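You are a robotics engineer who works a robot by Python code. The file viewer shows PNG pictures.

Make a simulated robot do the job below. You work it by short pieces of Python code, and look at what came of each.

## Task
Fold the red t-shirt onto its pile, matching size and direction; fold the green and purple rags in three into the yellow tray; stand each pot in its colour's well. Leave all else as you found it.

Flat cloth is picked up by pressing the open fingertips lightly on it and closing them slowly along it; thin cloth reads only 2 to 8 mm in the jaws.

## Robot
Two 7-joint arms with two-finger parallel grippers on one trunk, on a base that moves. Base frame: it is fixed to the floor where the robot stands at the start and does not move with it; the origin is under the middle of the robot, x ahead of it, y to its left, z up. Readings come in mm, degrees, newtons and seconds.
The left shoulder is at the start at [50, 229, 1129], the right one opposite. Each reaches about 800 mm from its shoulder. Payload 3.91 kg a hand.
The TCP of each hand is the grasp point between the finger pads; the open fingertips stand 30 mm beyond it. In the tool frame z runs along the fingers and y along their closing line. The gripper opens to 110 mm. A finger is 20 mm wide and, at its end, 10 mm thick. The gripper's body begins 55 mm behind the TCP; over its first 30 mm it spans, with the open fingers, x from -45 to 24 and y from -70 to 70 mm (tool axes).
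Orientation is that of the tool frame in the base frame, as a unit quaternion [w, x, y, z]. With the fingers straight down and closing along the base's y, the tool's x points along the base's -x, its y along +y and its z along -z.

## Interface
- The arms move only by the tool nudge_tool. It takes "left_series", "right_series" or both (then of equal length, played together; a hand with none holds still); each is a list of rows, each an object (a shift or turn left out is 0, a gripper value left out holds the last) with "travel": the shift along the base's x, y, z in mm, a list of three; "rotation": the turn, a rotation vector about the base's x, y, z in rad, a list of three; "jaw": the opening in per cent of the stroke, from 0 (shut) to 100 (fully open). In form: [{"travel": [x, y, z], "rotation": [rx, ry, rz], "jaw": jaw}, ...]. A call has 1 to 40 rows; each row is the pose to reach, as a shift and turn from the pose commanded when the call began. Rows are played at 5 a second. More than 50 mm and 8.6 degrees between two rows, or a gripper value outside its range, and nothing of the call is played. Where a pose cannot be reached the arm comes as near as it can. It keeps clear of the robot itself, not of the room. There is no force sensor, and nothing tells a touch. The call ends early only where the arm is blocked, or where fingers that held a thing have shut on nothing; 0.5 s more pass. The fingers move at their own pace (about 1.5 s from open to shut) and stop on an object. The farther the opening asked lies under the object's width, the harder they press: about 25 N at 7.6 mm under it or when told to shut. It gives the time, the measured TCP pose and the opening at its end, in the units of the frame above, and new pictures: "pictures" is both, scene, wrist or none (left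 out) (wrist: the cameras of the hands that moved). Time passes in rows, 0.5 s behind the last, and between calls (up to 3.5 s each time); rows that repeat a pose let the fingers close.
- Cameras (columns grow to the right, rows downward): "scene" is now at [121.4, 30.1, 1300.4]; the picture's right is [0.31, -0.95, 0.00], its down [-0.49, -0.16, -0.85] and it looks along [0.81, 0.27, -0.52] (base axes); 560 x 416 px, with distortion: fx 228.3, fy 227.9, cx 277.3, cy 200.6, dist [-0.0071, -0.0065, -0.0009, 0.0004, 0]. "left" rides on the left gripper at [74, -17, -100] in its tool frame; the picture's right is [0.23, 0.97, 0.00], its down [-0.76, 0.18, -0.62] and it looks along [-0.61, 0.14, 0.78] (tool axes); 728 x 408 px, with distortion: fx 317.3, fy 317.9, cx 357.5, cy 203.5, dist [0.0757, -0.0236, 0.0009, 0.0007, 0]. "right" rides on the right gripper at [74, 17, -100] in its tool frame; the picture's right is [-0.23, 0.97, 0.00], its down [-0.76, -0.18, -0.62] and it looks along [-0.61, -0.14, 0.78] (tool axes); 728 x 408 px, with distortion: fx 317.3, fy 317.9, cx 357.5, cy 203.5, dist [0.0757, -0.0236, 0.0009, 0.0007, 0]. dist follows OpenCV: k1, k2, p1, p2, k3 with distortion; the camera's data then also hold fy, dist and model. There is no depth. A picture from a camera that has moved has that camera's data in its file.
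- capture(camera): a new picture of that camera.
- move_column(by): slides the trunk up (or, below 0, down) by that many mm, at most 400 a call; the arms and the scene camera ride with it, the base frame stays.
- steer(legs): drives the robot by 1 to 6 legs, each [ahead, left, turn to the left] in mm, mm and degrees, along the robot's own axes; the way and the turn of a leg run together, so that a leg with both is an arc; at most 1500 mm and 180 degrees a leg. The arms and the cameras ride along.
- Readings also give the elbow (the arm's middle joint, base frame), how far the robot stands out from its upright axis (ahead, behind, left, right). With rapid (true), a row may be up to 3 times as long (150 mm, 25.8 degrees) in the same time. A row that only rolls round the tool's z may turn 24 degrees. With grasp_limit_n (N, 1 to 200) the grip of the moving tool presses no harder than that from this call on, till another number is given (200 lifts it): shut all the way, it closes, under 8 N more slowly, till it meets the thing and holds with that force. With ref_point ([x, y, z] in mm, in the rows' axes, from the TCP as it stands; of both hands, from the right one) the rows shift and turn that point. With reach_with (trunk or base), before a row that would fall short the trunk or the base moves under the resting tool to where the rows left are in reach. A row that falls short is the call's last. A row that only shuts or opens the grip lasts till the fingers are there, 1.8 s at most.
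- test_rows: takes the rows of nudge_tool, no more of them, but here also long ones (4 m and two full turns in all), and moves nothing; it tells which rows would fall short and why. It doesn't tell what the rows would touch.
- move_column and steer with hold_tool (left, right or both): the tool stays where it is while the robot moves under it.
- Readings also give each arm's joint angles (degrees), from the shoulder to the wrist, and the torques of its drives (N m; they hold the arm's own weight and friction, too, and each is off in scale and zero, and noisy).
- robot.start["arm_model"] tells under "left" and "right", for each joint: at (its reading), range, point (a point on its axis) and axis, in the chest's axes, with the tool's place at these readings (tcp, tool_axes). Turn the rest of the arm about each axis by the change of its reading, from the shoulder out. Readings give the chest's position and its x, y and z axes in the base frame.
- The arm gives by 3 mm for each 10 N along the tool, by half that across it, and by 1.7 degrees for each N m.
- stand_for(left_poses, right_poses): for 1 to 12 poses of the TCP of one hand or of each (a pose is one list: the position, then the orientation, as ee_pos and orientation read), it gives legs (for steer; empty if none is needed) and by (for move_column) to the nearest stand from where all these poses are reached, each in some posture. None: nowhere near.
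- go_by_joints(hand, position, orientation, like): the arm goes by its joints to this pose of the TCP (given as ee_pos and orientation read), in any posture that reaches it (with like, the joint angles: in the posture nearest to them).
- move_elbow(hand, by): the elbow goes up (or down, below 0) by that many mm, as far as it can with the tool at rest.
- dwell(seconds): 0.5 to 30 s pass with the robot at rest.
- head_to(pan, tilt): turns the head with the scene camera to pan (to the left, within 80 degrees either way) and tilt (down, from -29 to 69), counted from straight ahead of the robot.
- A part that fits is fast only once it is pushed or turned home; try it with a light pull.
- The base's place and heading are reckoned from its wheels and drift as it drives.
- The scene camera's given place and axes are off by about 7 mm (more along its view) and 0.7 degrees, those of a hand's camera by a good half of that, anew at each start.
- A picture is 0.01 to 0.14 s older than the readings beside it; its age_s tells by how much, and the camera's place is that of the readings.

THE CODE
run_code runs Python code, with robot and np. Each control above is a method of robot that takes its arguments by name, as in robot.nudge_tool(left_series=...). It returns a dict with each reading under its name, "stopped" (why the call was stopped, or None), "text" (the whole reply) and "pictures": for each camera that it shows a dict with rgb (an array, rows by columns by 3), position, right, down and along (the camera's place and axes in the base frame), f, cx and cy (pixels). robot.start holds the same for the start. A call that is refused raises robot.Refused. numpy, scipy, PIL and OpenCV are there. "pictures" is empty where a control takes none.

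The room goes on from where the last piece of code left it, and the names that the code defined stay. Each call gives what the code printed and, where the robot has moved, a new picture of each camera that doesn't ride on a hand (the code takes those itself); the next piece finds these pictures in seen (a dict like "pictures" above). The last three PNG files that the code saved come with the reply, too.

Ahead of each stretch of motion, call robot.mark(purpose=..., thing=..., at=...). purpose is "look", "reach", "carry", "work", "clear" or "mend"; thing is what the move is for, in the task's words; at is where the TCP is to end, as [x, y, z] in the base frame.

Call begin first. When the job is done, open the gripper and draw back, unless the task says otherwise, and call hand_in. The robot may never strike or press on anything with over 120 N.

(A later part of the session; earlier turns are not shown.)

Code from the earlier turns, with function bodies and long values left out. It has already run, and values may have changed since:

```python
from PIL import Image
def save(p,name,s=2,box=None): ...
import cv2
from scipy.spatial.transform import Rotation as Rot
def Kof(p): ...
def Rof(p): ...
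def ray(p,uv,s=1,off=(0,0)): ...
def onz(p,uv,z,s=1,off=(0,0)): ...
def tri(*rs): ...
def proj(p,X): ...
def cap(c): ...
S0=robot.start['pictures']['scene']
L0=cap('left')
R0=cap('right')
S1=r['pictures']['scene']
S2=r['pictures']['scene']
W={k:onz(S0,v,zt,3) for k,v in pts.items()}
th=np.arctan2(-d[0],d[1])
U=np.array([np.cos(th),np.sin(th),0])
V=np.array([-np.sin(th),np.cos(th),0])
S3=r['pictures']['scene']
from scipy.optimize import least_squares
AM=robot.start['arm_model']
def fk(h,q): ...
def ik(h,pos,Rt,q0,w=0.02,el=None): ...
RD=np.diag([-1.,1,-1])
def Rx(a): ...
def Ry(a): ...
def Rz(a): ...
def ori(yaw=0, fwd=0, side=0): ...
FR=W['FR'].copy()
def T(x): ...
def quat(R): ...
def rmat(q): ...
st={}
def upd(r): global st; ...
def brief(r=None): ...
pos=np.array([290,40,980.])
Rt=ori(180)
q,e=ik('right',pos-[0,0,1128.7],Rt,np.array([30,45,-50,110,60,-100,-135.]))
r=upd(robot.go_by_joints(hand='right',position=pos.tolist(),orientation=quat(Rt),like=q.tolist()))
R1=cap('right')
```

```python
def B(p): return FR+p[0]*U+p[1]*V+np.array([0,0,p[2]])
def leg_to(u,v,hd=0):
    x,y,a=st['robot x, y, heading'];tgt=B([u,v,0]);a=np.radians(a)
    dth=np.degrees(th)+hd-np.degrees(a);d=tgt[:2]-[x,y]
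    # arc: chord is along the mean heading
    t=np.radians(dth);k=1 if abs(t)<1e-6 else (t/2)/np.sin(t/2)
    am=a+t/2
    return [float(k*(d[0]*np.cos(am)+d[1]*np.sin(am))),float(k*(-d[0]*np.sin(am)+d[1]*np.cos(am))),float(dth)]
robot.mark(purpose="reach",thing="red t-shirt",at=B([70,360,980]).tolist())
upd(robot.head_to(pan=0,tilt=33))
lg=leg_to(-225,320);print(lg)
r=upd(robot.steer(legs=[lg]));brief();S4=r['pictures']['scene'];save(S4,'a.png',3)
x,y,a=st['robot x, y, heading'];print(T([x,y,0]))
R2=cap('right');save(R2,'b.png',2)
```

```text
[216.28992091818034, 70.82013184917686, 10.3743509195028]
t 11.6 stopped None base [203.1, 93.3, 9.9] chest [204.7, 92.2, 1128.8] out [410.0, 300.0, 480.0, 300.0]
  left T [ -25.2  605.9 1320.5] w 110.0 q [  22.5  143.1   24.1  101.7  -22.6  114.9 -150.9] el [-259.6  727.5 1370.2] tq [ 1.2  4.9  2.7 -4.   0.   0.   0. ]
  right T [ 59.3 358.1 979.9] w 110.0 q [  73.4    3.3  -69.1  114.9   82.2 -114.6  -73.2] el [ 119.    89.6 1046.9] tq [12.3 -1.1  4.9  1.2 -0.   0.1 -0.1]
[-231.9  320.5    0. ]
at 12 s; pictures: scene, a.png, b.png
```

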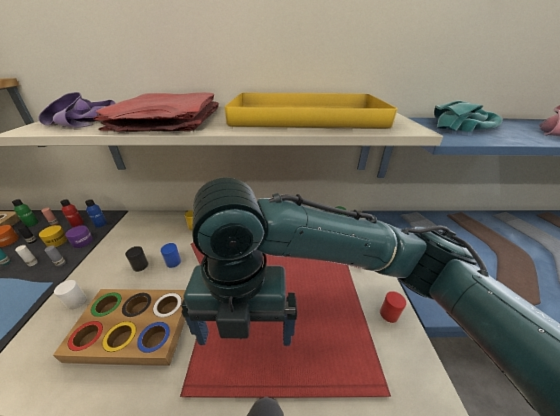

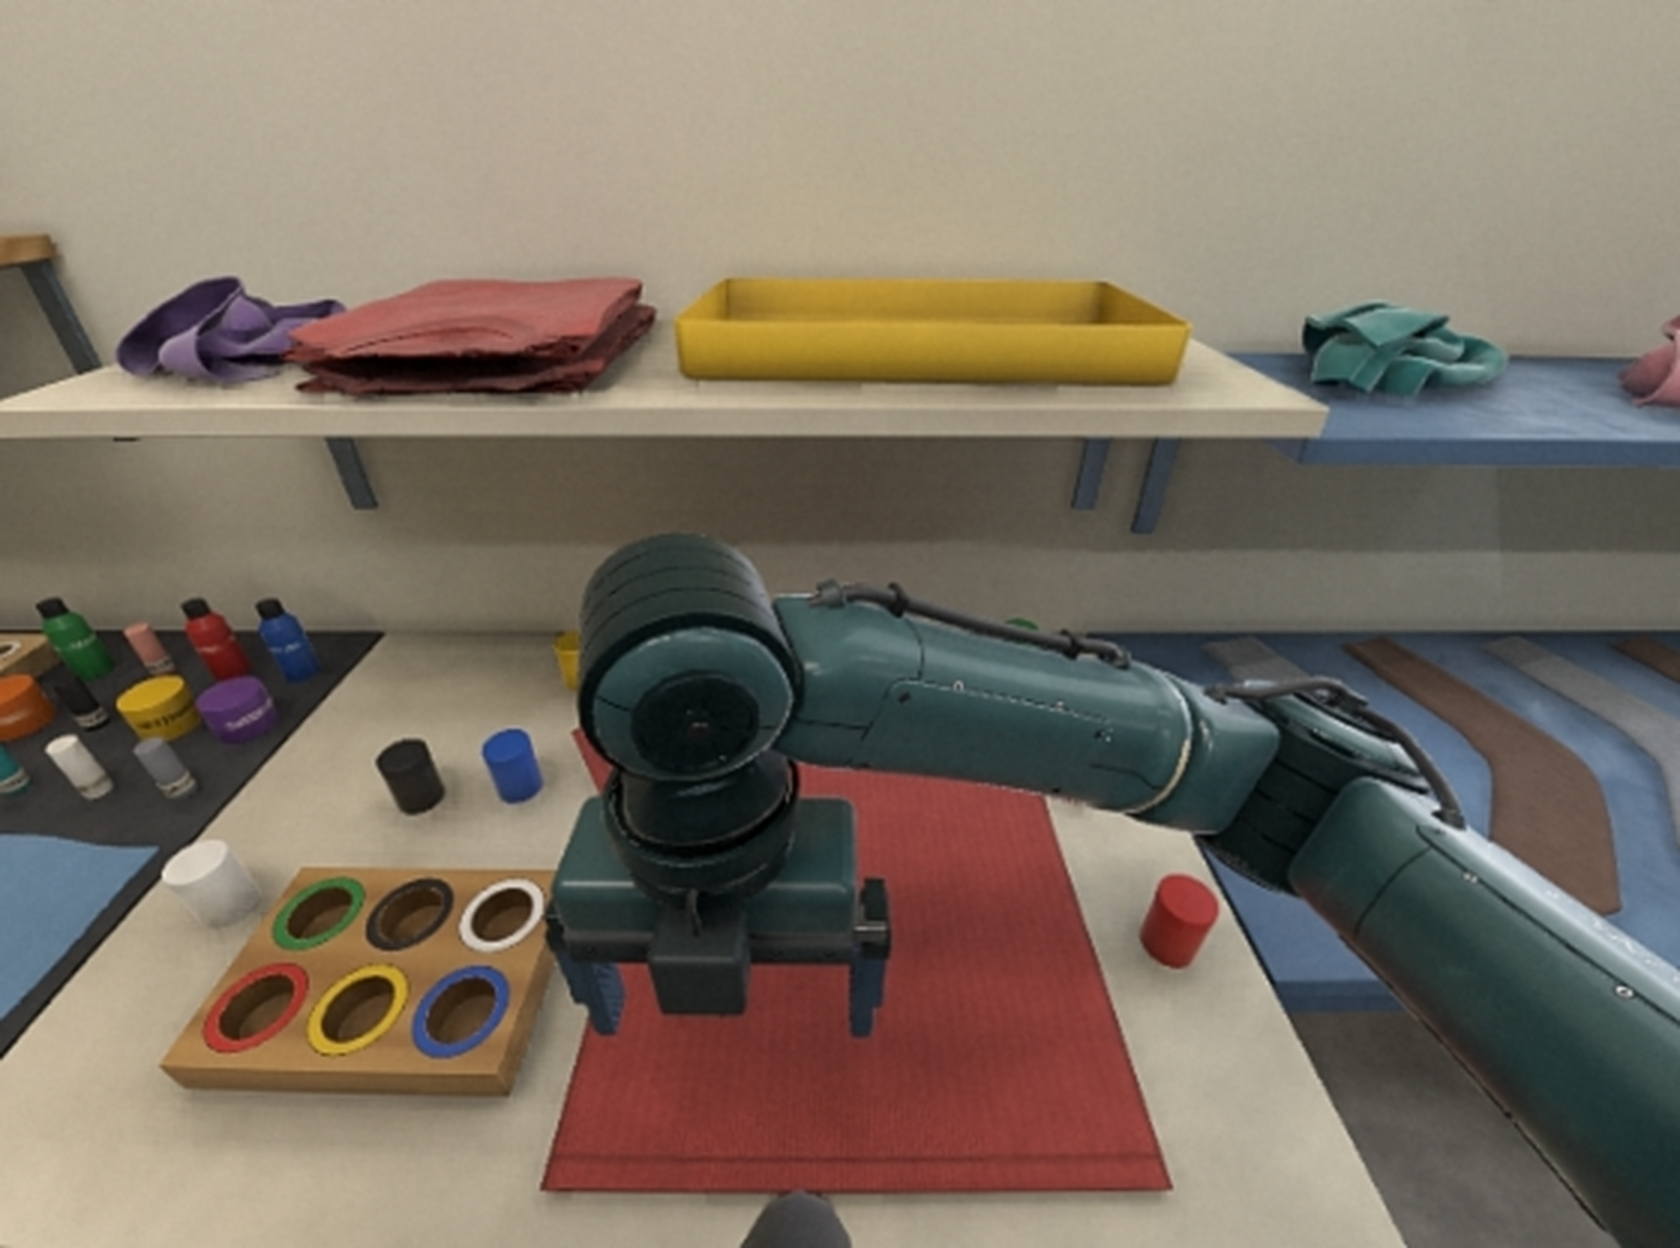

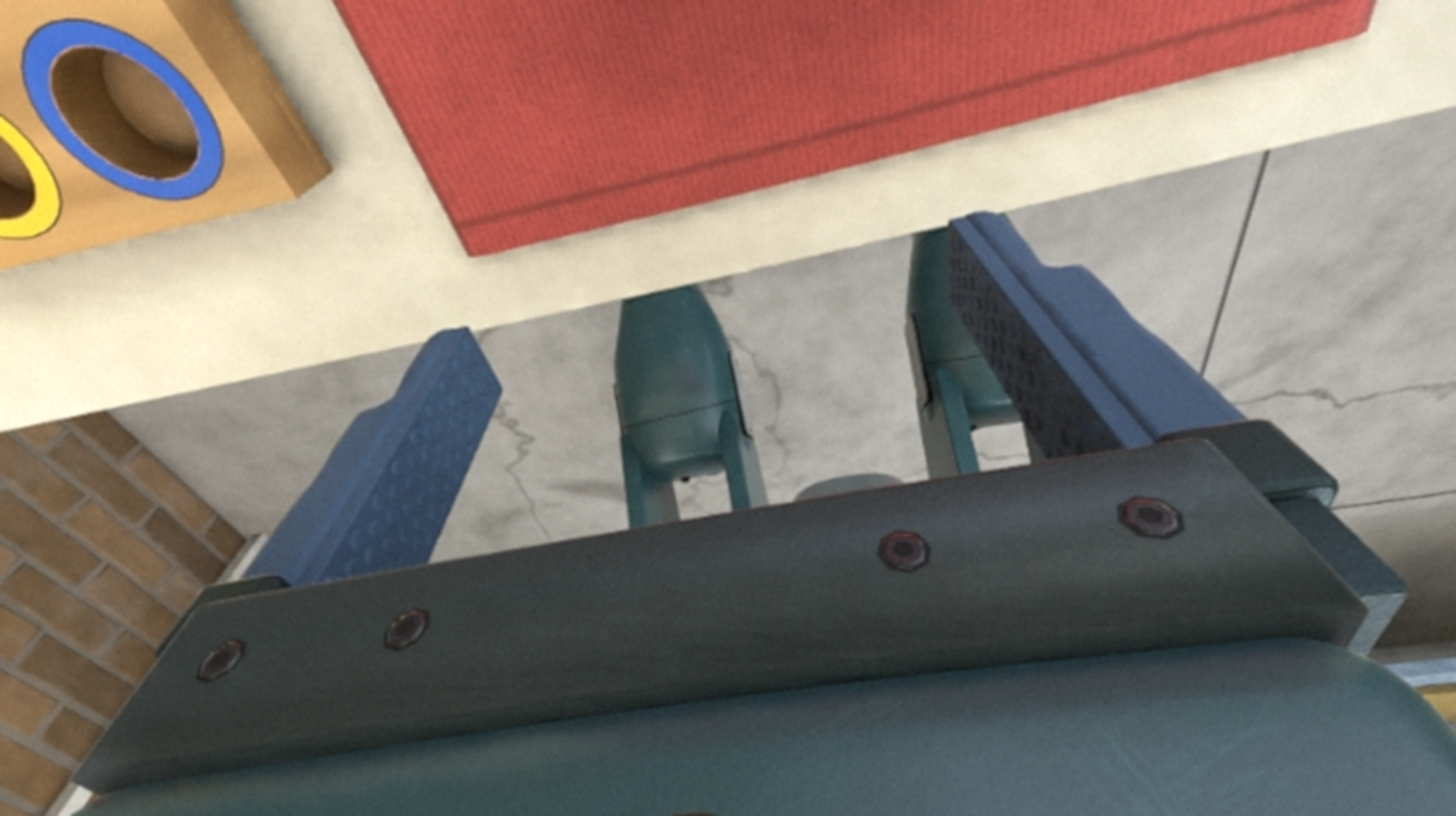

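```python
RT=np.array([U,V,[0,0,1]]).T
def chest():
    return np.array(st['chest position']),np.array(st['chest axes'],float).T
def ikT(h,p,R,q0=None,**k):
    c,C=chest(); a=np.radians(st['robot x, y, heading'][2]);C=Rz(np.degrees(a))
    if q0 is None:q0=st[h+'_joint angles']
    q,e=ik(h,C.T@(B(p)-c),C.T@RT@R,np.array(q0,float),**k)
    P=fk(h,q)[2]
    return q,e,T(C@P[3]+c),T(C@P[5]+c)
print(st['chest axes'])
p=[230,590,1420];R=ori(180,65)
for q0 in([90,45,-50,90,60,-100,-135.],[90,20,-20,90,30,-100,-135.],[110,40,-70,80,80,-100,-135.]):
    print(ikT('left',p,R,q0))
print(ikT('left',[390,560,830],ori(180,30),[60,45,-50,60,60,-80,-135.]))
```

```text
[[0.9847, 0.1741, -0.0002], [-0.1741, 0.9847, -0.0001], [0.0002, 0.0001, 1.0]]
(array([ 115.3,   42.2,  -43. ,   94.7,   61.6, -108.1, -144. ]), np.float64(0.002792553676271185), array([  31.1,  745.1, 1244. ]), array([  57.8,  589.9, 1500.3]))
(array([ 109.1,   35.8,  -31.4,   94.7,   52.5, -115. , -148.8]), np.float64(0.009077323252366525), array([  59. ,  719.8, 1229. ]), array([  57.8,  589.9, 1500.3]))
(array([ 126.6,   48.5,  -60.7,   94.7,   71.9,  -98.5, -139.8]), np.float64(0.002521425296532227), array([  -8.8,  767.6, 1267. ]), array([  57.8,  589.9, 1500.3]))
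(array([  55.8,   37.1,  -60.2,   79.9,   44.2,  -68.1, -141.3]), np.float64(0.004345260943964084), array([ 40.3, 719.8, 992.3]), array([295. , 559.9, 994.5]))
at 12 s; pictures: none, as the robot has not moved
```

```python
def gj(h,p,R,q0=None):
    q,e,el,wr=ikT(h,p,R,q0);assert e<2,e
    return upd(robot.go_by_joints(hand=h,position=B(p).tolist(),orientation=quat(RT@R),like=q.tolist()))
robot.mark(purpose="look",thing="the t-shirt's pile",at=B(p).tolist())
r=gj('left',p,R,[115,42,-43,95,62,-108,-144]);brief()
L1=cap('left');save(L1,'a.png',2)
```

```text
t 16.1 stopped None base [203.6, 93.6, 9.9] chest [205.0, 92.4, 1129.1] out [490.0, 300.0, 500.0, 300.0]
  left T [ 230.6  590.4 1419.5] w 110.0 q [   0.8  139.1   40.6   94.7  109.6  -58.7 -140.5] el [-167.8  741.4 1372.1] tq [ 6.8  5.6  4.5 -4.5 -0.5  0.6 -0. ]
  right T [ 59.7 358.1 979.9] w 110.0 q [  73.4    3.3  -69.1  114.9   82.2 -114.6  -73.2] el [ 119.    89.6 1046.9] tq [12.3 -1.1  4.9  1.1 -0.1  0.  -0.1]
at 16 s; pictures: scene, a.png
```

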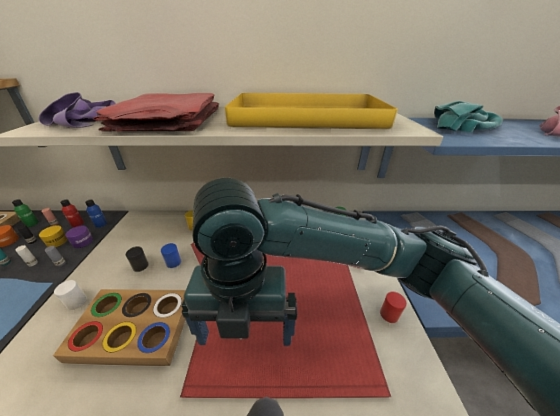

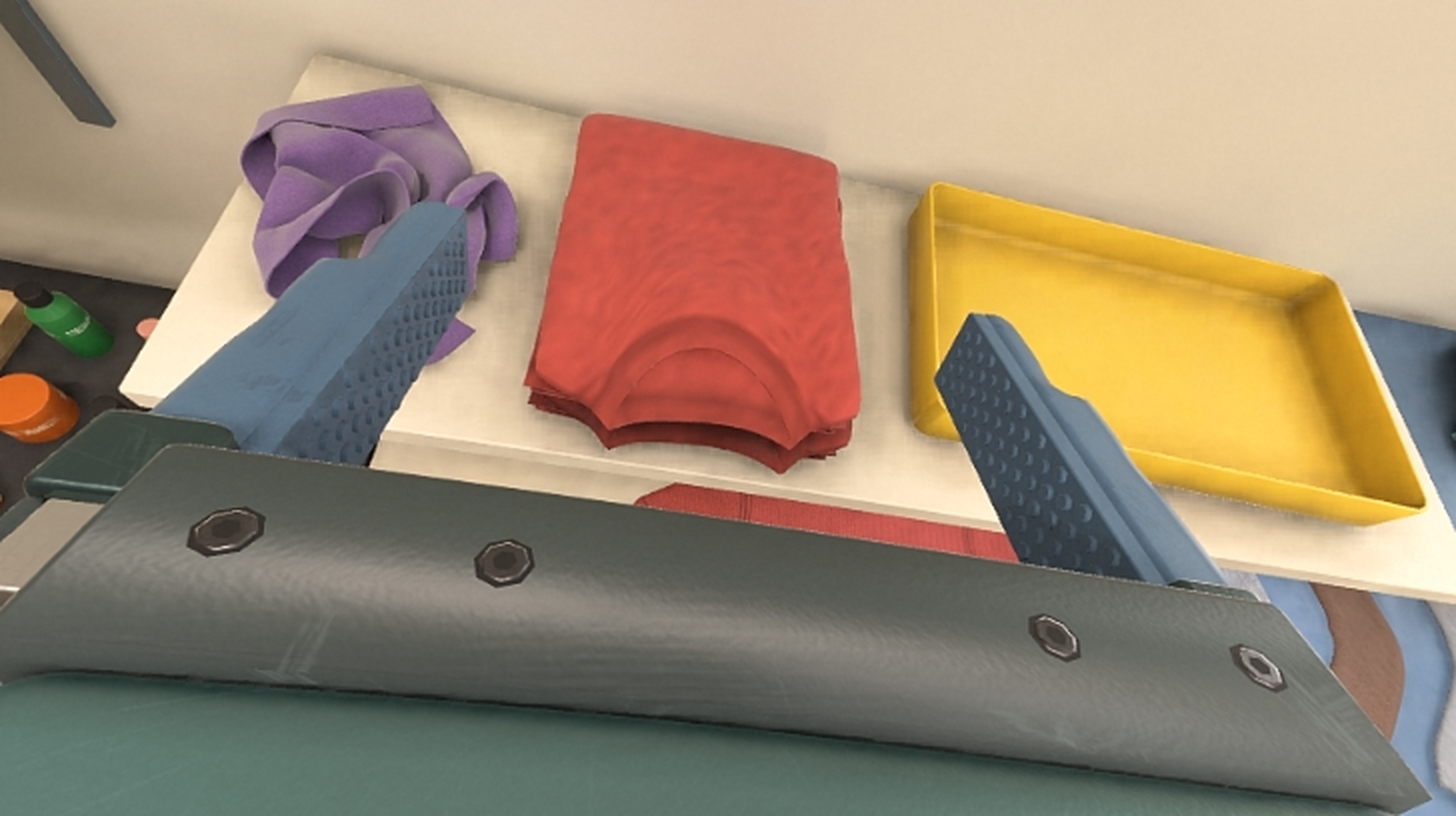

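```python
from PIL import ImageDraw
S5=seen['scene']
def toolpose(h,r=None):
    r=r or st
    return np.array(r[h+'_ee_pos'],float),rmat(r[h+'_orientation'])
def tips(h,r=None,w=None):
    r=r or st;p,R=toolpose(h,r);w=r[h+'_width'] if w is None else w
    return np.array([p+R@[x,s*(w/2+t),30] for s in(-1,1) for t in (0,10) for x in(-10,10)])
def over(p,X,name,s=4,box=None,col=(255,255,0)):
    im=Image.fromarray(p['rgb']);box=box or (0,0,im.width,im.height);im=im.crop(box);im=im.resize((int(im.width*s),int(im.height*s)),Image.LANCZOS)
    d=ImageDraw.Draw(im)
    if len(X):
      for i,(a,b) in enumerate(proj(p,X)):
        a=(a-box[0]+.5)*s-.5;b=(b-box[1]+.5)*s-.5;d.ellipse([a-2,b-2,a+2,b+2],fill=col);d.text((a+4,b-4),str(i),fill=col)
    im.save(name)
over(L1,tips('left'),'a.png',4,(180,80,560,230))
R2=cap('right');over(R2,tips('right'),'b.png',4,(180,80,560,230))
over(S5,tips('right'),'c.png',10,(175,300,305,360))
for nm,a,b in [('pile BL',(588,117),(437,281)),('pile BR',(836,163),(640,281)),('neck R',(790,449),(545,356)),('pile FL',(525,385),(285,356)),('tray BL',(935,184),(724,279)),('tray BR',(1328,274),(1106,283)),('tray FR',(1424,507),(1190,325))]:
    X,e=tri(ray(L1,a,2),ray(S5,b,3));print(nm,T(X),e)
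for z in(1160,1170):
  for nm,a in [('shelfBL',(316,55)),('shelfFL',(120,388)),('shelf front',(700,476)),('shelf front',(1400,588))]: print(nm,T(onz(L1,a,z,2)))
  for nm,a in [('shelfFR',(1328,408)),('shelf front',(400,408)),('back',(130,367))]: print(nm,T(onz(S5,a,z,3)))
```

```text
pile BL [ 540.1  663.4 1208.3] [3.2, 3.2]
pile BR [ 552.   487.  1207.6] [0.4, 0.4]
neck R [ 328.7  500.7 1192.9] [6.0, 6.0]
pile FL [ 335.7  663.2 1195. ] [1.3, 1.3]
tray BL [ 549.8  411.9 1210.2] [1.6, 1.6]
tray BR [ 551.8   77.3 1206.4] [0.9, 0.9]
tray FR [ 354.6   89.9 1211.1] [2.6, 2.6]
shelfBL [ 583.5  867.2 1160. ]
shelfFL [ 308.5  868.  1160. ]
shelf front [ 311.1  553.8 1160. ]
shelf front [ 317.3   52.4 1160. ]
shelfFR [ 341.8   -8.8 1160. ]
shelf front [ 342.7  604.2 1160. ]
back [ 457.8  889.4 1160. ]
shelfBL [ 572.4  860.2 1170. ]
shelfFL [ 304.8  861.  1170. ]
shelf front [ 307.3  555.2 1170. ]
shelf front [ 313.4   67.4 1170. ]
shelfFR [ 309.4   15.  1170. ]
shelf front [ 310.2  583.6 1170. ]
back [ 417.  848. 1170.]
at 16 s; pictures: a.png, b.png, c.png
```

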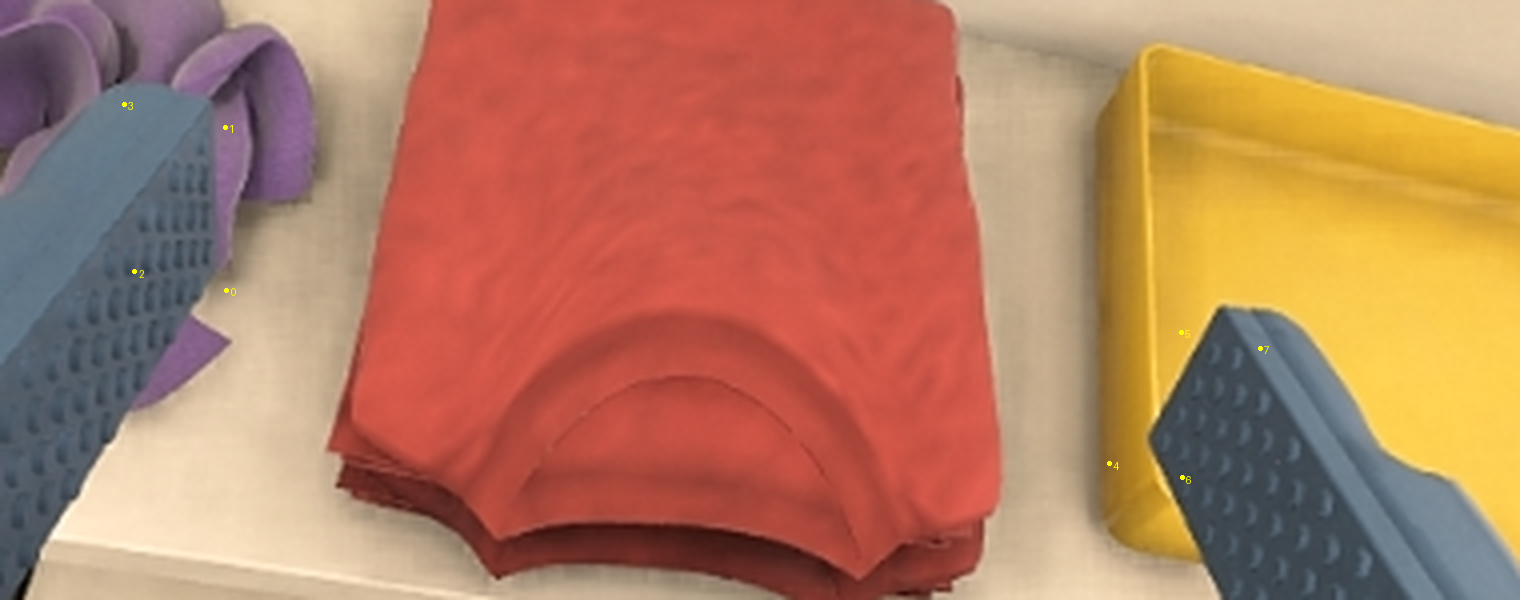

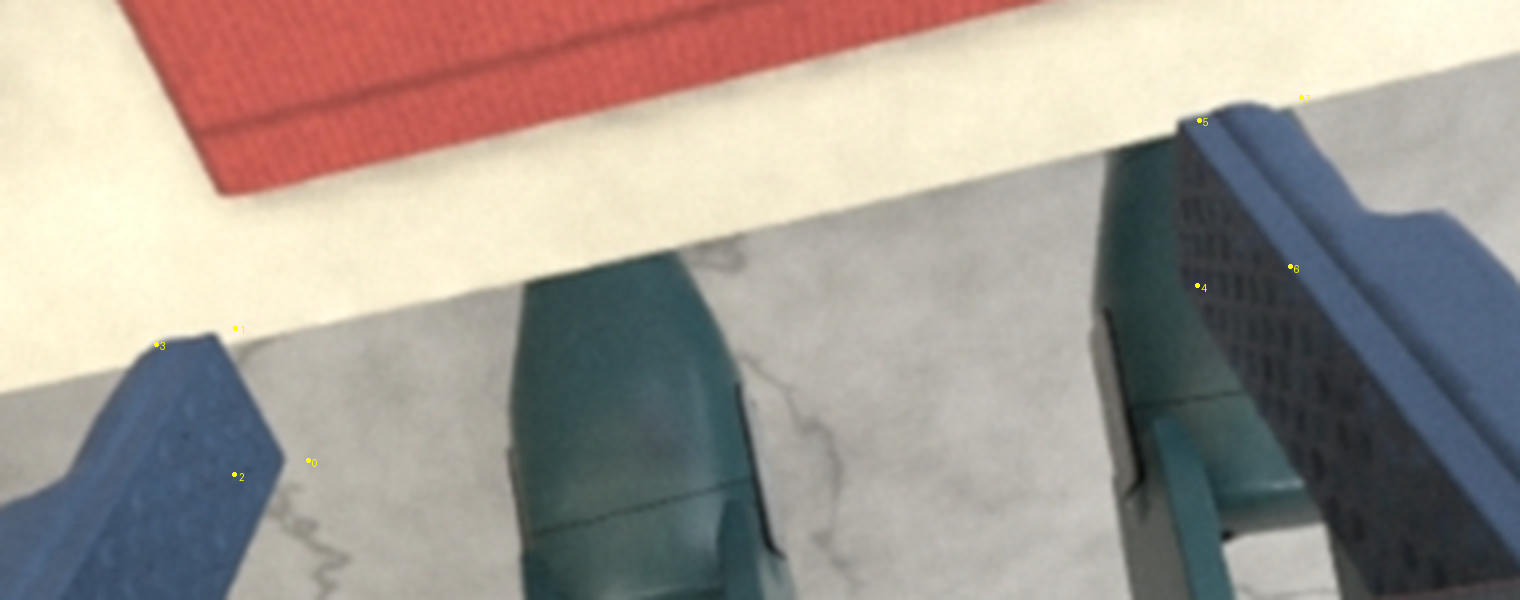

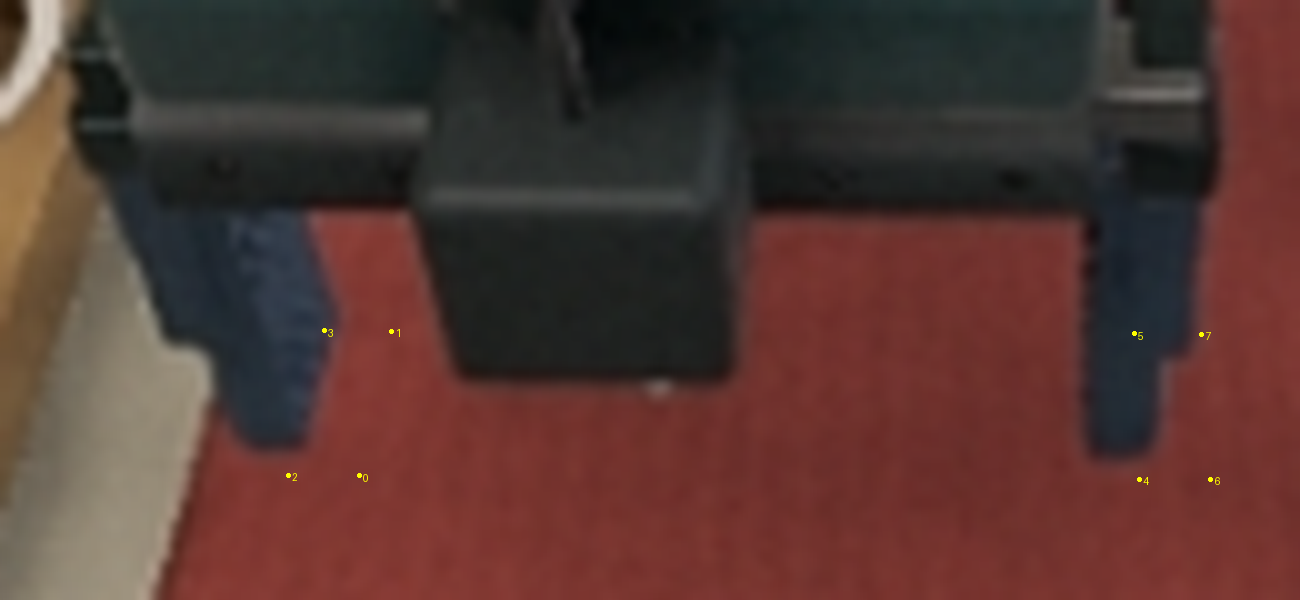

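```python
PIC={'S0':(S0,'scene',0,3),'S1':(S1,'scene',0,3),'S2':(S2,'scene',0,3),'S3':(S3,'scene',0,2.5),'S4':(S4,'scene',1,3),'L0':(L0,'left',0,2),'L1':(L1,'left',1,2),'R0':(R0,'right',0,2),'R2':(R2,'right',1,2)}
OBS={
'w_green':dict(S0=(501,703),S2=(853,784),S3=(167,261),S4=(320,914),L0=(857,398)),
'w_black':dict(S0=(563,708),S2=(903,808),S3=(235,251),S4=(411,914),L0=(798,397),R0=(1335,57)),
'w_white':dict(S0=(624,714),S2=(960,835),S3=(303,242),S4=(503,915),L0=(741,397),R0=(1232,99)),
'w_red':dict(S0=(463,747),S2=(814,817),S3=(153,312),S4=(257,1008),L0=(868,348)),
'w_yellow':dict(S0=(530,755),S2=(866,844),S3=(224,301),S4=(358,1009),L0=(806,347)),
'w_blue':dict(S0=(597,762),S2=(926,875),S3=(296,291),S4=(461,1011),L0=(744,346),R2=(123,109)),
't_hemL':dict(S0=(645,865),S2=(951,1004),S3=(386,368),S4=(541,1190),L0=(678,261),R2=(470,256)),
't_hemR':dict(S0=(1080,917),S1=(518,1093),S3=(748,316),S4=(1172,1189),L0=(320,248),R0=(659,147),R2=(1367,31)),
't_slLt':dict(S0=(677,624),S2=(1023,753),S3=(318,137),S4=(572,732),L0=(747,510),R0=(1227,299)),
't_slLb':dict(S0=(696,668),S2=(1037,809),S3=(360,182),L0=(711,458),R0=(1160,241)),
't_slRt':dict(S0=(1108,656),S2=(1631,975),S3=(759,86),R0=(724,463),S1=(469,798)),
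't_slRb':dict(S0=(1075,700),S2=(1562,1021),S3=(732,136),R0=(738,391),S1=(445,866)),
't_pitR':dict(S0=(1038,690),S2=(1500,989),S3=(698,135),R0=(770,389),S1=(401,879)),
't_pitL':dict(S0=(729,666),S2=(1073,816),S3=(395,173),R0=(1114,267)),
't_FR':dict(S0=(1253,990),S1=(691,1025),S3=(874,333),L0=(175,203),R0=(520,159)),
't_FL':dict(S0=(213,852),S2=(617,836),L0=(1062,230)),
't_neckR':dict(S0=(932,596),S2=(1336,807),S3=(580,52),R0=(921,471),S1=(213,841)),
't_neckL':dict(S0=(850,590),S2=(1232,772),S3=(497,61),S1=(75,893)),
't_BL':dict(S0=(535,550),S2=(902,648),S4=(385,633)),
'y_BL':dict(S0=(817,279),S2=(1259,435),S4=(724,279),L1=(935,184)),
'y_BR':dict(S0=(1108,286),S1=(292,441),S4=(1106,283),L1=(1328,274)),
'y_FR':dict(S0=(1145,311),S4=(1190,325),L1=(1424,507)),
's_FL':dict(S0=(328,343),S2=(802,458),L1=(120,388)),
's_FR':dict(S0=(1243,369),S1=(449,503),S4=(1328,408)),
'p_BL':dict(S4=(437,281),L1=(588,117),S2=(1030,419)),
'p_BR':dict(S4=(640,281),L1=(836,163),S2=(1186,428),S0=(752,278)),
}
def px(uv,s,off=(0,0)): return (np.array(uv,float)+.5)/s-.5+off
tl=tips('left');tr=tips('right')
KNOWN=[('L1',tl[i],px(uv,4,(180,80)),'self') for i,uv in {1:(210,99),0:(216,268),5:(1221,307),4:(1149,437)}.items()]
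KNOWN+=[('R2',tr[i],px(uv,4,(180,80)),'self') for i,uv in {1:(216,334),0:(286,459),5:(1178,121),4:(1180,286)}.items()]
KNOWN+=[('S4',tr[i],px(uv,10,(175,300)),'R2') for i,uv in {0:(305,450),4:(1090,462),1:(340,305)}.items()]
names=list(OBS);hp=[k for k in PIC if PIC[k][1]!='scene']
cams=['scene','left','right']
def corr(p,c,e=np.zeros(6)):
    R=Rof(p);q=dict(p)
    q['position']=np.array(p['position'])+R.T@c[:3]+e[:3]
    R2_=Rot.from_rotvec(np.radians(c[3:])).as_matrix()@R@Rot.from_rotvec(np.radians(e[3:])).as_matrix().T
    q['right'],q['down'],q['along']=R2_
    return q
piv=np.array([204,93,0.])
def unpack(x):
    C=dict(zip(cams,x[:18].reshape(3,6)));E=dict(zip(hp,x[18:18+6*len(hp)].reshape(-1,6)));k=18+6*len(hp)
    return C,E,x[k:k+3],x[k+3:k+7],dict(zip(names,x[k+7:].reshape(-1,3)))
def res(x,show=False):
    C,E,D,Z,X=unpack(x);out=[]
    Q={k:corr(p,C[c],E.get(k,np.zeros(6))) for k,(p,c,s_,sc) in PIC.items()}
    for n in names:
        for k,uv in OBS[n].items():
            Y=X[n]
            if PIC[k][2]==0: Y=Rz(D[2])@(Y-piv)+piv+[D[0],D[1],0]
            e=(proj(Q[k],Y)[0]-px(uv,PIC[k][3]))/0.6;out+=list(e)
            if show and np.abs(e).max()>2:print(n,k,e)
        g={'t':0,'w':1,'y':2,'s':3}.get(n[0])
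        if g is not None: out.append((X[n][2]-Z[g]-(2 if g==0 and n[2] in 'hspn' else 0))/1.0)
    for k,Y,uv,w in KNOWN:
        if w=='self': e=(proj(corr(PIC[k][0],C[PIC[k][1]]),Y)[0]-uv)/1.5
        else: e=(proj(Q[k],Y+E[w][:3])[0]-uv)/1.0
        out+=list(e)
        if show:print(k,e)
    out+=list(C['scene']/[4,4,7,.5,.5,.5])+list(C['left']/[2.5,2.5,4,.3,.3,.3])+list(C['right']/[2.5,2.5,4,.3,.3,.3])
    for k in hp: out+=list(E[k]/[2,2,2,.25,.25,.25])
    out+=list(D/[8,8,1])
    return np.array(out)
X0=[tri(*[ray(PIC[k][0],uv,PIC[k][3]) for k,uv in OBS[n].items()])[0] if n[0]!='t' else onz(S0,OBS[n]['S0'],787,3) for n in names]
x0=np.concatenate([np.zeros(18+6*len(hp)+3),[787,825,1210,1168],np.ravel(X0)])
sol=least_squares(res,x0,loss='soft_l1',x_scale='jac');res(sol.x,True)
CAL,E_,D_,Z_,X_=unpack(sol.x)
with np.printoptions(precision=2): print(CAL,E_,D_,Z_,np.sqrt(np.mean(sol.fun**2)))
J=sol.jac;cov=np.linalg.inv(J.T@J);print('sd Z',np.sqrt(np.diag(cov))[18+6*len(hp)+3:18+6*len(hp)+7])
for n in names: print(n,T(X_[n]))
```

```text
p_BL S4 [-2.2  1.2]
p_BL S2 [ 2.5 -0.3]
L1 [ 0.8 -0.7]
L1 [0.5 0.1]
L1 [-0.5 -0.1]
L1 [-1.3  1.5]
R2 [-0.6 -0.6]
R2 [0.2 0.9]
R2 [ 0.4 -0.1]
R2 [-0.  0.]
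S4 [0.4 0.4]
S4 [-0.5 -0.2]
S4 [0.4 0.6]
{'scene': array([ 4.81,  4.54, -4.31, -0.26,  0.06,  0.17]), 'left': array([-1.38,  1.71,  6.56, -0.01,  0.15, -0.36]), 'right': array([ 1.54,  0.02,  1.  , -0.13, -0.24, -0.13])} {'L0': array([-0.23, -0.06,  3.65, -0.11, -0.1 , -0.53]), 'L1': array([-0.31,  1.04,  4.21, -0.21, -0.44,  0.02]), 'R0': array([-1.12,  1.19, -0.22,  0.38,  0.17, -0.05]), 'R2': array([-3.  ,  1.87, -0.42,  0.03,  0.13,  0.07])} [-0.75 -1.91  0.42] [ 800.23  834.82 1207.42 1167.77] 0.6297182156416572
sd Z [3.  2.9 1.8 2. ]
w_green [181.1 689.1 835. ]
w_black [181.4 621.6 835.3]
w_white [182.  554.2 834.9]
w_red [113.1 689.3 834.9]
w_yellow [113.5 621.7 834.9]
w_blue [115.4 554.5 833.4]
t_hemL [ 29.9 479.6 803.9]
t_hemR [ 31.3 118.9 802.2]
t_slLt [407.3 578.9 802.4]
t_slLb [311.7 520.9 802.1]
t_slRt [408.   19.7 802.1]
t_slRb [311.3  77.8 802.5]
t_pitR [323.  115.7 802.2]
t_pitL [322.6 481.2 802. ]
t_FR [ -9.4  -0.3 799.4]
t_FL [ -9.  866.5 800. ]
t_neckR [525.8 244.3 802.3]
t_neckL [527.3 354.7 802.2]
t_BL [585.1 875.2 800.2]
y_BL [ 556.7  409.2 1208. ]
y_BR [ 555.3   72.7 1206. ]
y_FR [ 358.3   82.  1207.7]
s_FL [ 310.   862.2 1167.9]
s_FR [ 317.1    1.5 1167.6]
p_BL [ 542.8  665.6 1207.2]
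p_BR [ 555.6  486.3 1207.8]
at 16 s; pictures: none, as the robot has not moved
```

```python
def cc(c,p=None):
    p=p or cap(c);return corr(p,CAL[c])
def ortho(p,z,ur,vr,name=None,s=2,grid=50,pts=None):
    # top view: up = +u, left = +v
    us=np.arange(ur[1],ur[0],-1/s);vs=np.arange(vr[1],vr[0],-1/s)
    uu,vv=np.meshgrid(us,vs,indexing='ij')
    X=FR+uu[...,None]*U+vv[...,None]*V+np.array([0,0,z])
    Y=(X-p['position'])@Rof(p).T;bad=Y[...,2]<10
    x=Y[...,0]/Y[...,2];y=Y[...,1]/Y[...,2];r2=x*x+y*y;k1,k2,p1,p2,k3=p['dist'];bad|=r2>2.6
    f=1+k1*r2+k2*r2*r2
    mx=(x*f+2*p1*x*y+p2*(r2+2*x*x))*p['f']+p['cx'];my=(y*f+p1*(r2+2*y*y)+2*p2*x*y)*p['fy']+p['cy'];mx[bad]=-10
    im=Image.fromarray(cv2.remap(p['rgb'],mx.astype('f4'),my.astype('f4'),cv2.INTER_CUBIC))
    d=ImageDraw.Draw(im,'RGBA')
    if grid:
        for u in range(int(np.ceil(ur[0]/grid))*grid,int(ur[1]),grid):
            y=(ur[1]-u)*s;d.line([0,y,im.width,y],fill=(0,255,255,80));d.text((2,y-11),str(u),fill=(0,0,255,255))
        for v in range(int(np.ceil(vr[0]/grid))*grid,int(vr[1]),grid):
            x=(vr[1]-v)*s;d.line([x,0,x,im.height],fill=(0,255,255,80));d.text((x+2,2),str(v),fill=(0,0,255,255))
    for q in (pts if pts is not None else []):
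        x=(vr[1]-q[1])*s;y=(ur[1]-q[0])*s;d.ellipse([x-3,y-3,x+3,y+3],fill=(255,255,0,255))
    if name: im.save(name)
    return im
L1c=corr(L1,CAL['left'],E_['L1']);S5c=cc('scene',S5)
ortho(L1c,1200,(280,620),(40,900),'a.png',1.9)
for nm,a,b in [('neck R',(790,449),(545,356)),('neck L',(610,428),(345,358)),('pile FL',(525,385),(285,356)),('FR',(860,412),(595,338))]:
    X,e=tri(ray(L1c,a,2),ray(S5c,b,3));print(nm,T(X),e)
save(S5,'b.png',8,(30,80,230,145))
```

```text
neck R [ 332.5  500.9 1190.7] [6.2, 6.2]
neck L [ 320.3  613.8 1196. ] [0.1, 0.1]
pile FL [ 338.9  664.9 1193.2] [0.2, 0.2]
FR [ 355.5  467.8 1201. ] [1.5, 1.5]
at 16 s; pictures: a.png, b.png
```

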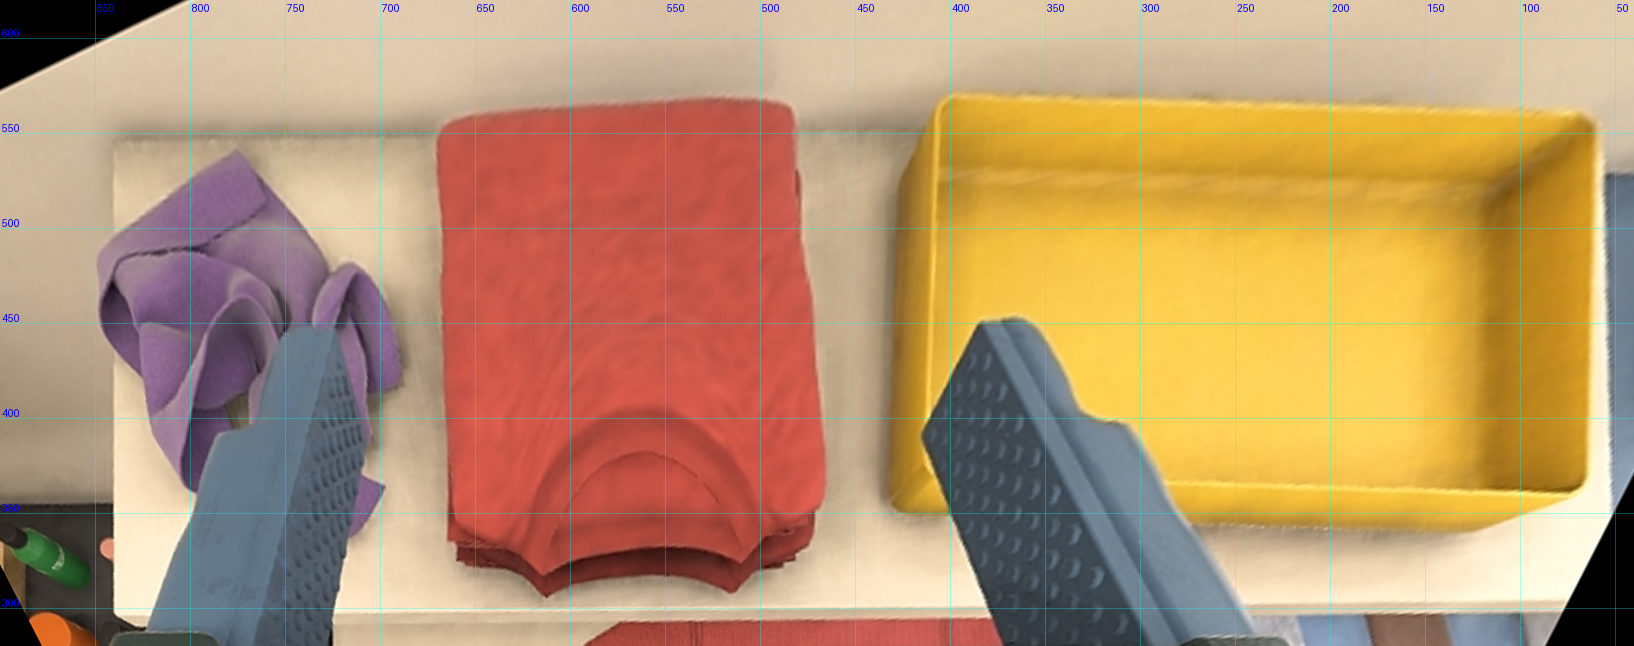

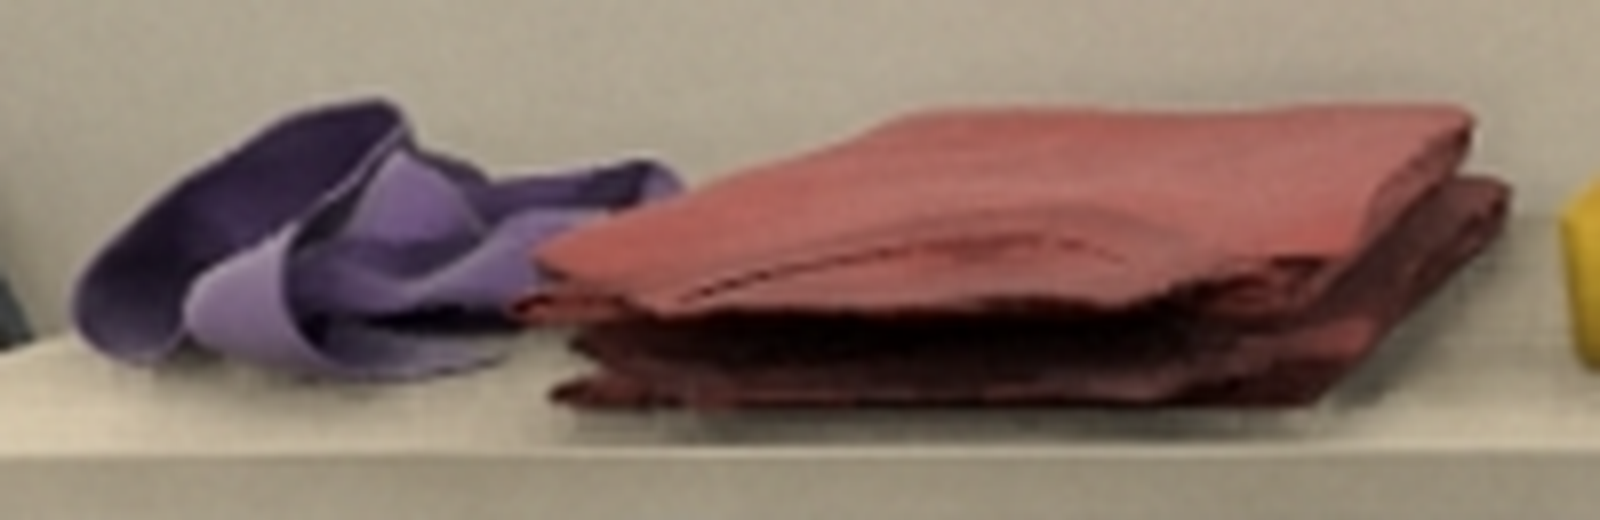

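```python
from scipy.interpolate import PchipInterpolator
CMD={}
def sync(hs=('left','right')):
    for h in hs:
        p,R=toolpose(h);j=CMD[h][2] if h in CMD else 100
        CMD[h]=[T(p),RT.T@R,j]
sync()
def plan(ways,step=40,ang=7.0,ns=None):
    # ways: {hand:[(pos,R,jaw),...]} in the table frame, equal lengths; None keeps the last value
    K={}
    for h,w in ways.items():
        L=[CMD[h]]
        for p,R,j in w:
            L.append([L[-1][0] if p is None else np.array(p,float),L[-1][1] if R is None else R,L[-1][2] if j is None else j])
        K[h]=L
    m=len(next(iter(K.values())))-1
    N=[]
    for i in range(m):
        n=1
        for L in K.values():
            n=max(n,int(np.ceil(np.linalg.norm(L[i+1][0]-L[i][0])/step)),int(np.ceil(np.degrees(Rot.from_matrix(L[i+1][1]@L[i][1].T).magnitude())/ang)))
        if ns and ns[i]: n=max(n,ns[i])
        N.append(n)
    while True:
        t=np.concatenate([[0],np.cumsum(N)]);out={};bad=None
        for h,L in K.items():
            P=np.array([l[0] for l in L]);f=PchipInterpolator(t,P) if m>1 else (lambda k:P[0]+(P[1]-P[0])*k/t[-1])
            rows=[];last=P[0]
            for k in range(1,t[-1]+1):
                i=np.searchsorted(t,k)-1;a=(k-t[i])/N[i]
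                R=Rot.from_rotvec(a*Rot.from_matrix(L[i+1][1]@L[i][1].T).as_rotvec()).as_matrix()@L[i][1]
                p=f(k)
                if np.linalg.norm(p-last)>48: bad=i
                last=p;rows.append((p,R,L[i][2]+a*(L[i+1][2]-L[i][2])))
            out[h]=rows
        if bad is None: return out
        N[bad]+=1
def torows(h,poses):
    p0,R0_,_=CMD[h]
    return [dict(travel=(RT@(p-p0)).tolist(),rotation=(RT@Rot.from_matrix(R@R0_.T).as_rotvec()).tolist(),jaw=float(np.clip(j,0,100))) for p,R,j in poses]
def test(pl):
    r=robot.test_rows(**{h+'_series':torows(h,v[:40]) for h,v in pl.items()});print(len(next(iter(pl.values()))),'rows:',r['text'][:900]);return r
def play(pl,quiet=False,**kw):
    n=len(next(iter(pl.values())))
    for a in range(0,n,40):
        r=upd(robot.nudge_tool(**{h+'_series':torows(h,v[a:a+40]) for h,v in pl.items()},**kw))
        for h,v in pl.items(): CMD[h]=list(v[min(a+40,n)-1])
        err={h:T(r[h+'_ee_pos'])-CMD[h][0] for h in pl}
        if r['stopped'] or max(np.linalg.norm(e) for e in err.values())>12:
            print('!!',r['text']);sync(list(pl));break
    if not quiet: brief();print('  err',err)
    return r
def mv(ways,step=40,ang=7.0,ns=None,**kw): return play(plan(ways,step,ang,ns),**kw)
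def mark(purpose,thing,p): robot.mark(purpose=purpose,thing=thing,at=B(p).tolist())
JW=lambda mm: mm/110*100
RLs=ori(180,35);RV=ori(180)
pl=plan({'left':[([200,580,1200],ori(180,50),70),([230,560,980],ori(180,38),50),([385,541,880],RLs,JW(44))],
         'right':[([57,375,960],RV,80),([52,425,915],RV,55),([48,452,880],RV,JW(44))]})
test(pl)
```

```text
17 rows: left hand would fall short: row 17 (row 17: joint 1, 2 at its end (1 is at the shoulder); short by 26.0 mm and 0.0 degrees; another posture of the arm reaches the last pose; with reach_with the robot looks for a place from which the rows are in reach)
at 16 s; pictures: scene
```

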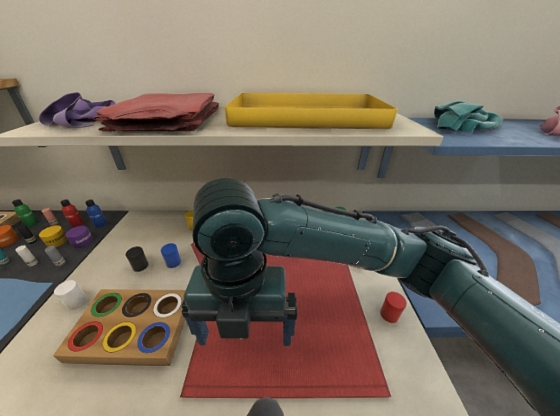

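```python
def fkT(h,q):
    c,_=chest();C=Rz(st['robot x, y, heading'][2]);p,R,P=fk(h,q)
    return T(C@p+c),RT.T@C@R,T(C@P[3]+c),T(C@P[5]+c)
qa=np.array(st['left_joint angles'])
for p,R in [([150,600,1020],ori(180,40)),([200,580,980],ori(180,35))]:
  for q0 in([40,45,-50,100,60,-90,-135.],[40,70,-70,100,80,-70,-135.]):
    q,e,el,wr=ikT('left',p,R,q0);print(p,q,round(e,1),el)
    print(np.array([fkT('left',qa+(q-qa)*a)[0] for a in np.linspace(0,1,7)]).T)
```

```text
[150, 600, 1020] [  47.7   79.5  -34.5  144.    63.6  -84.1 -120.4] 7.8 [-116.5  850.4 1095.7]
[[ 231.3  217.3  201.5  189.4  181.   171.8  155.7]
 [ 589.1  683.5  738.3  750.4  724.3  670.3  601.4]
 [1419.2 1353.4 1271.4 1186.3 1111.3 1055.2 1021.1]]
[150, 600, 1020] [  64.1   82.3  -52.   144.    64.4  -80.6 -118.7] 7.8 [-120.7  852.8 1115.1]
[[ 231.3  211.6  192.1  180.7  176.2  170.7  155.7]
 [ 589.1  694.7  755.7  767.3  735.5  674.3  601.4]
 [1419.2 1357.9 1275.3 1187.3 1110.5 1054.7 1021.1]]
[200, 580, 980] [  44.1   62.8  -36.7  134.7   53.   -92.1 -124.7] 0.0 [ -60.4  817.8 1031.1]
[[ 231.3  221.3  209.9  205.1  206.5  207.7  200. ]
 [ 589.1  707.1  772.9  782.8  744.2  671.   580. ]
 [1419.2 1347.4 1250.8 1150.2 1065.  1007.2  980. ]]
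[200, 580, 980] [  60.6   69.3  -56.1  134.7   56.4  -84.3 -119.2] 0.0 [ -63.1  831.5 1077.4]
[[ 231.3  216.6  202.6  199.5  205.   208.7  200. ]
 [ 589.1  715.   784.9  793.3  749.2  670.9  580. ]
 [1419.2 1352.6 1256.6 1154.4 1068.3 1010.2  980. ]]
at 16 s; pictures: none, as the robot has not moved
```

```python
mark("reach","red t-shirt, left sleeve and hem corner",[385,541,880])
r=gj('left',[205,605,1000],ori(180,38),[52,66,-46,135,55,-88,-122]);brief();sync()
pl=plan({'left':[([300,570,930],RLs,65),([385,545,885],RLs,JW(44))],
         'right':[([54,410,930],RV,65),([50,452,885],RV,JW(44))]})
t=test(pl)
```

```text
t 19.3 stopped None base [203.6, 93.6, 9.9] chest [205.0, 92.3, 1128.9] out [460.0, 300.0, 590.0, 300.0]
  left T [206.1 604.6 999.9] w 110.0 q [  50.4   71.4  -41.5  133.9   57.3  -83.8 -125.6] el [ -83.5  837.1 1070.1] tq [10.3  5.2  6.5  0.2 -0.5  0.4  0.1]
  right T [ 59.7 358.1 979.9] w 110.0 q [  73.5    3.3  -69.1  114.9   82.3 -114.6  -73.1] el [ 118.7   89.7 1048. ] tq [12.1 -1.2  4.9  1.1 -0.1  0.1 -0.1]
7 rows: every row is in reach
at 19 s; pictures: scene
```

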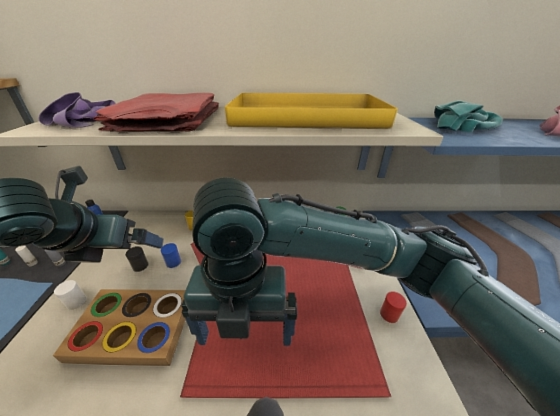

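```python
Lp=cc('left')
play(pl)
La=cc('left');Ra=cc('right');save(La,'a.png',2);save(Ra,'b.png',2)
S=cc('scene');ortho(S,800,(-20,600),(-20,880),'c.png',1.6)
```

```text
t 21.2 stopped None base [203.6, 93.6, 9.9] chest [204.9, 92.3, 1128.9] out [640.0, 300.0, 480.0, 300.0]
  left T [384.1 545.4 885.5] w 44.5 q [  56.7   38.1  -56.4   88.8   40.6  -73.6 -137.6] el [ 39.7 725.5 999.1] tq [17.7  2.6  7.   2.2 -0.5  0.5  0.1]
  right T [ 50.1 452.1 884.2] w 44.5 q [ 78.2  -9.1 -91.2  97.5  78.6 -92.  -73.4] el [ 115.8  158.3 1066.9] tq [12.  -1.1  5.9  1.6 -0.2  0.2 -0.1]
  err {'left': array([-0.9,  0.4,  0.5]), 'right': array([ 0.1,  0.1, -0.8])}
at 21 s; pictures: scene, a.png, b.png, c.png
```

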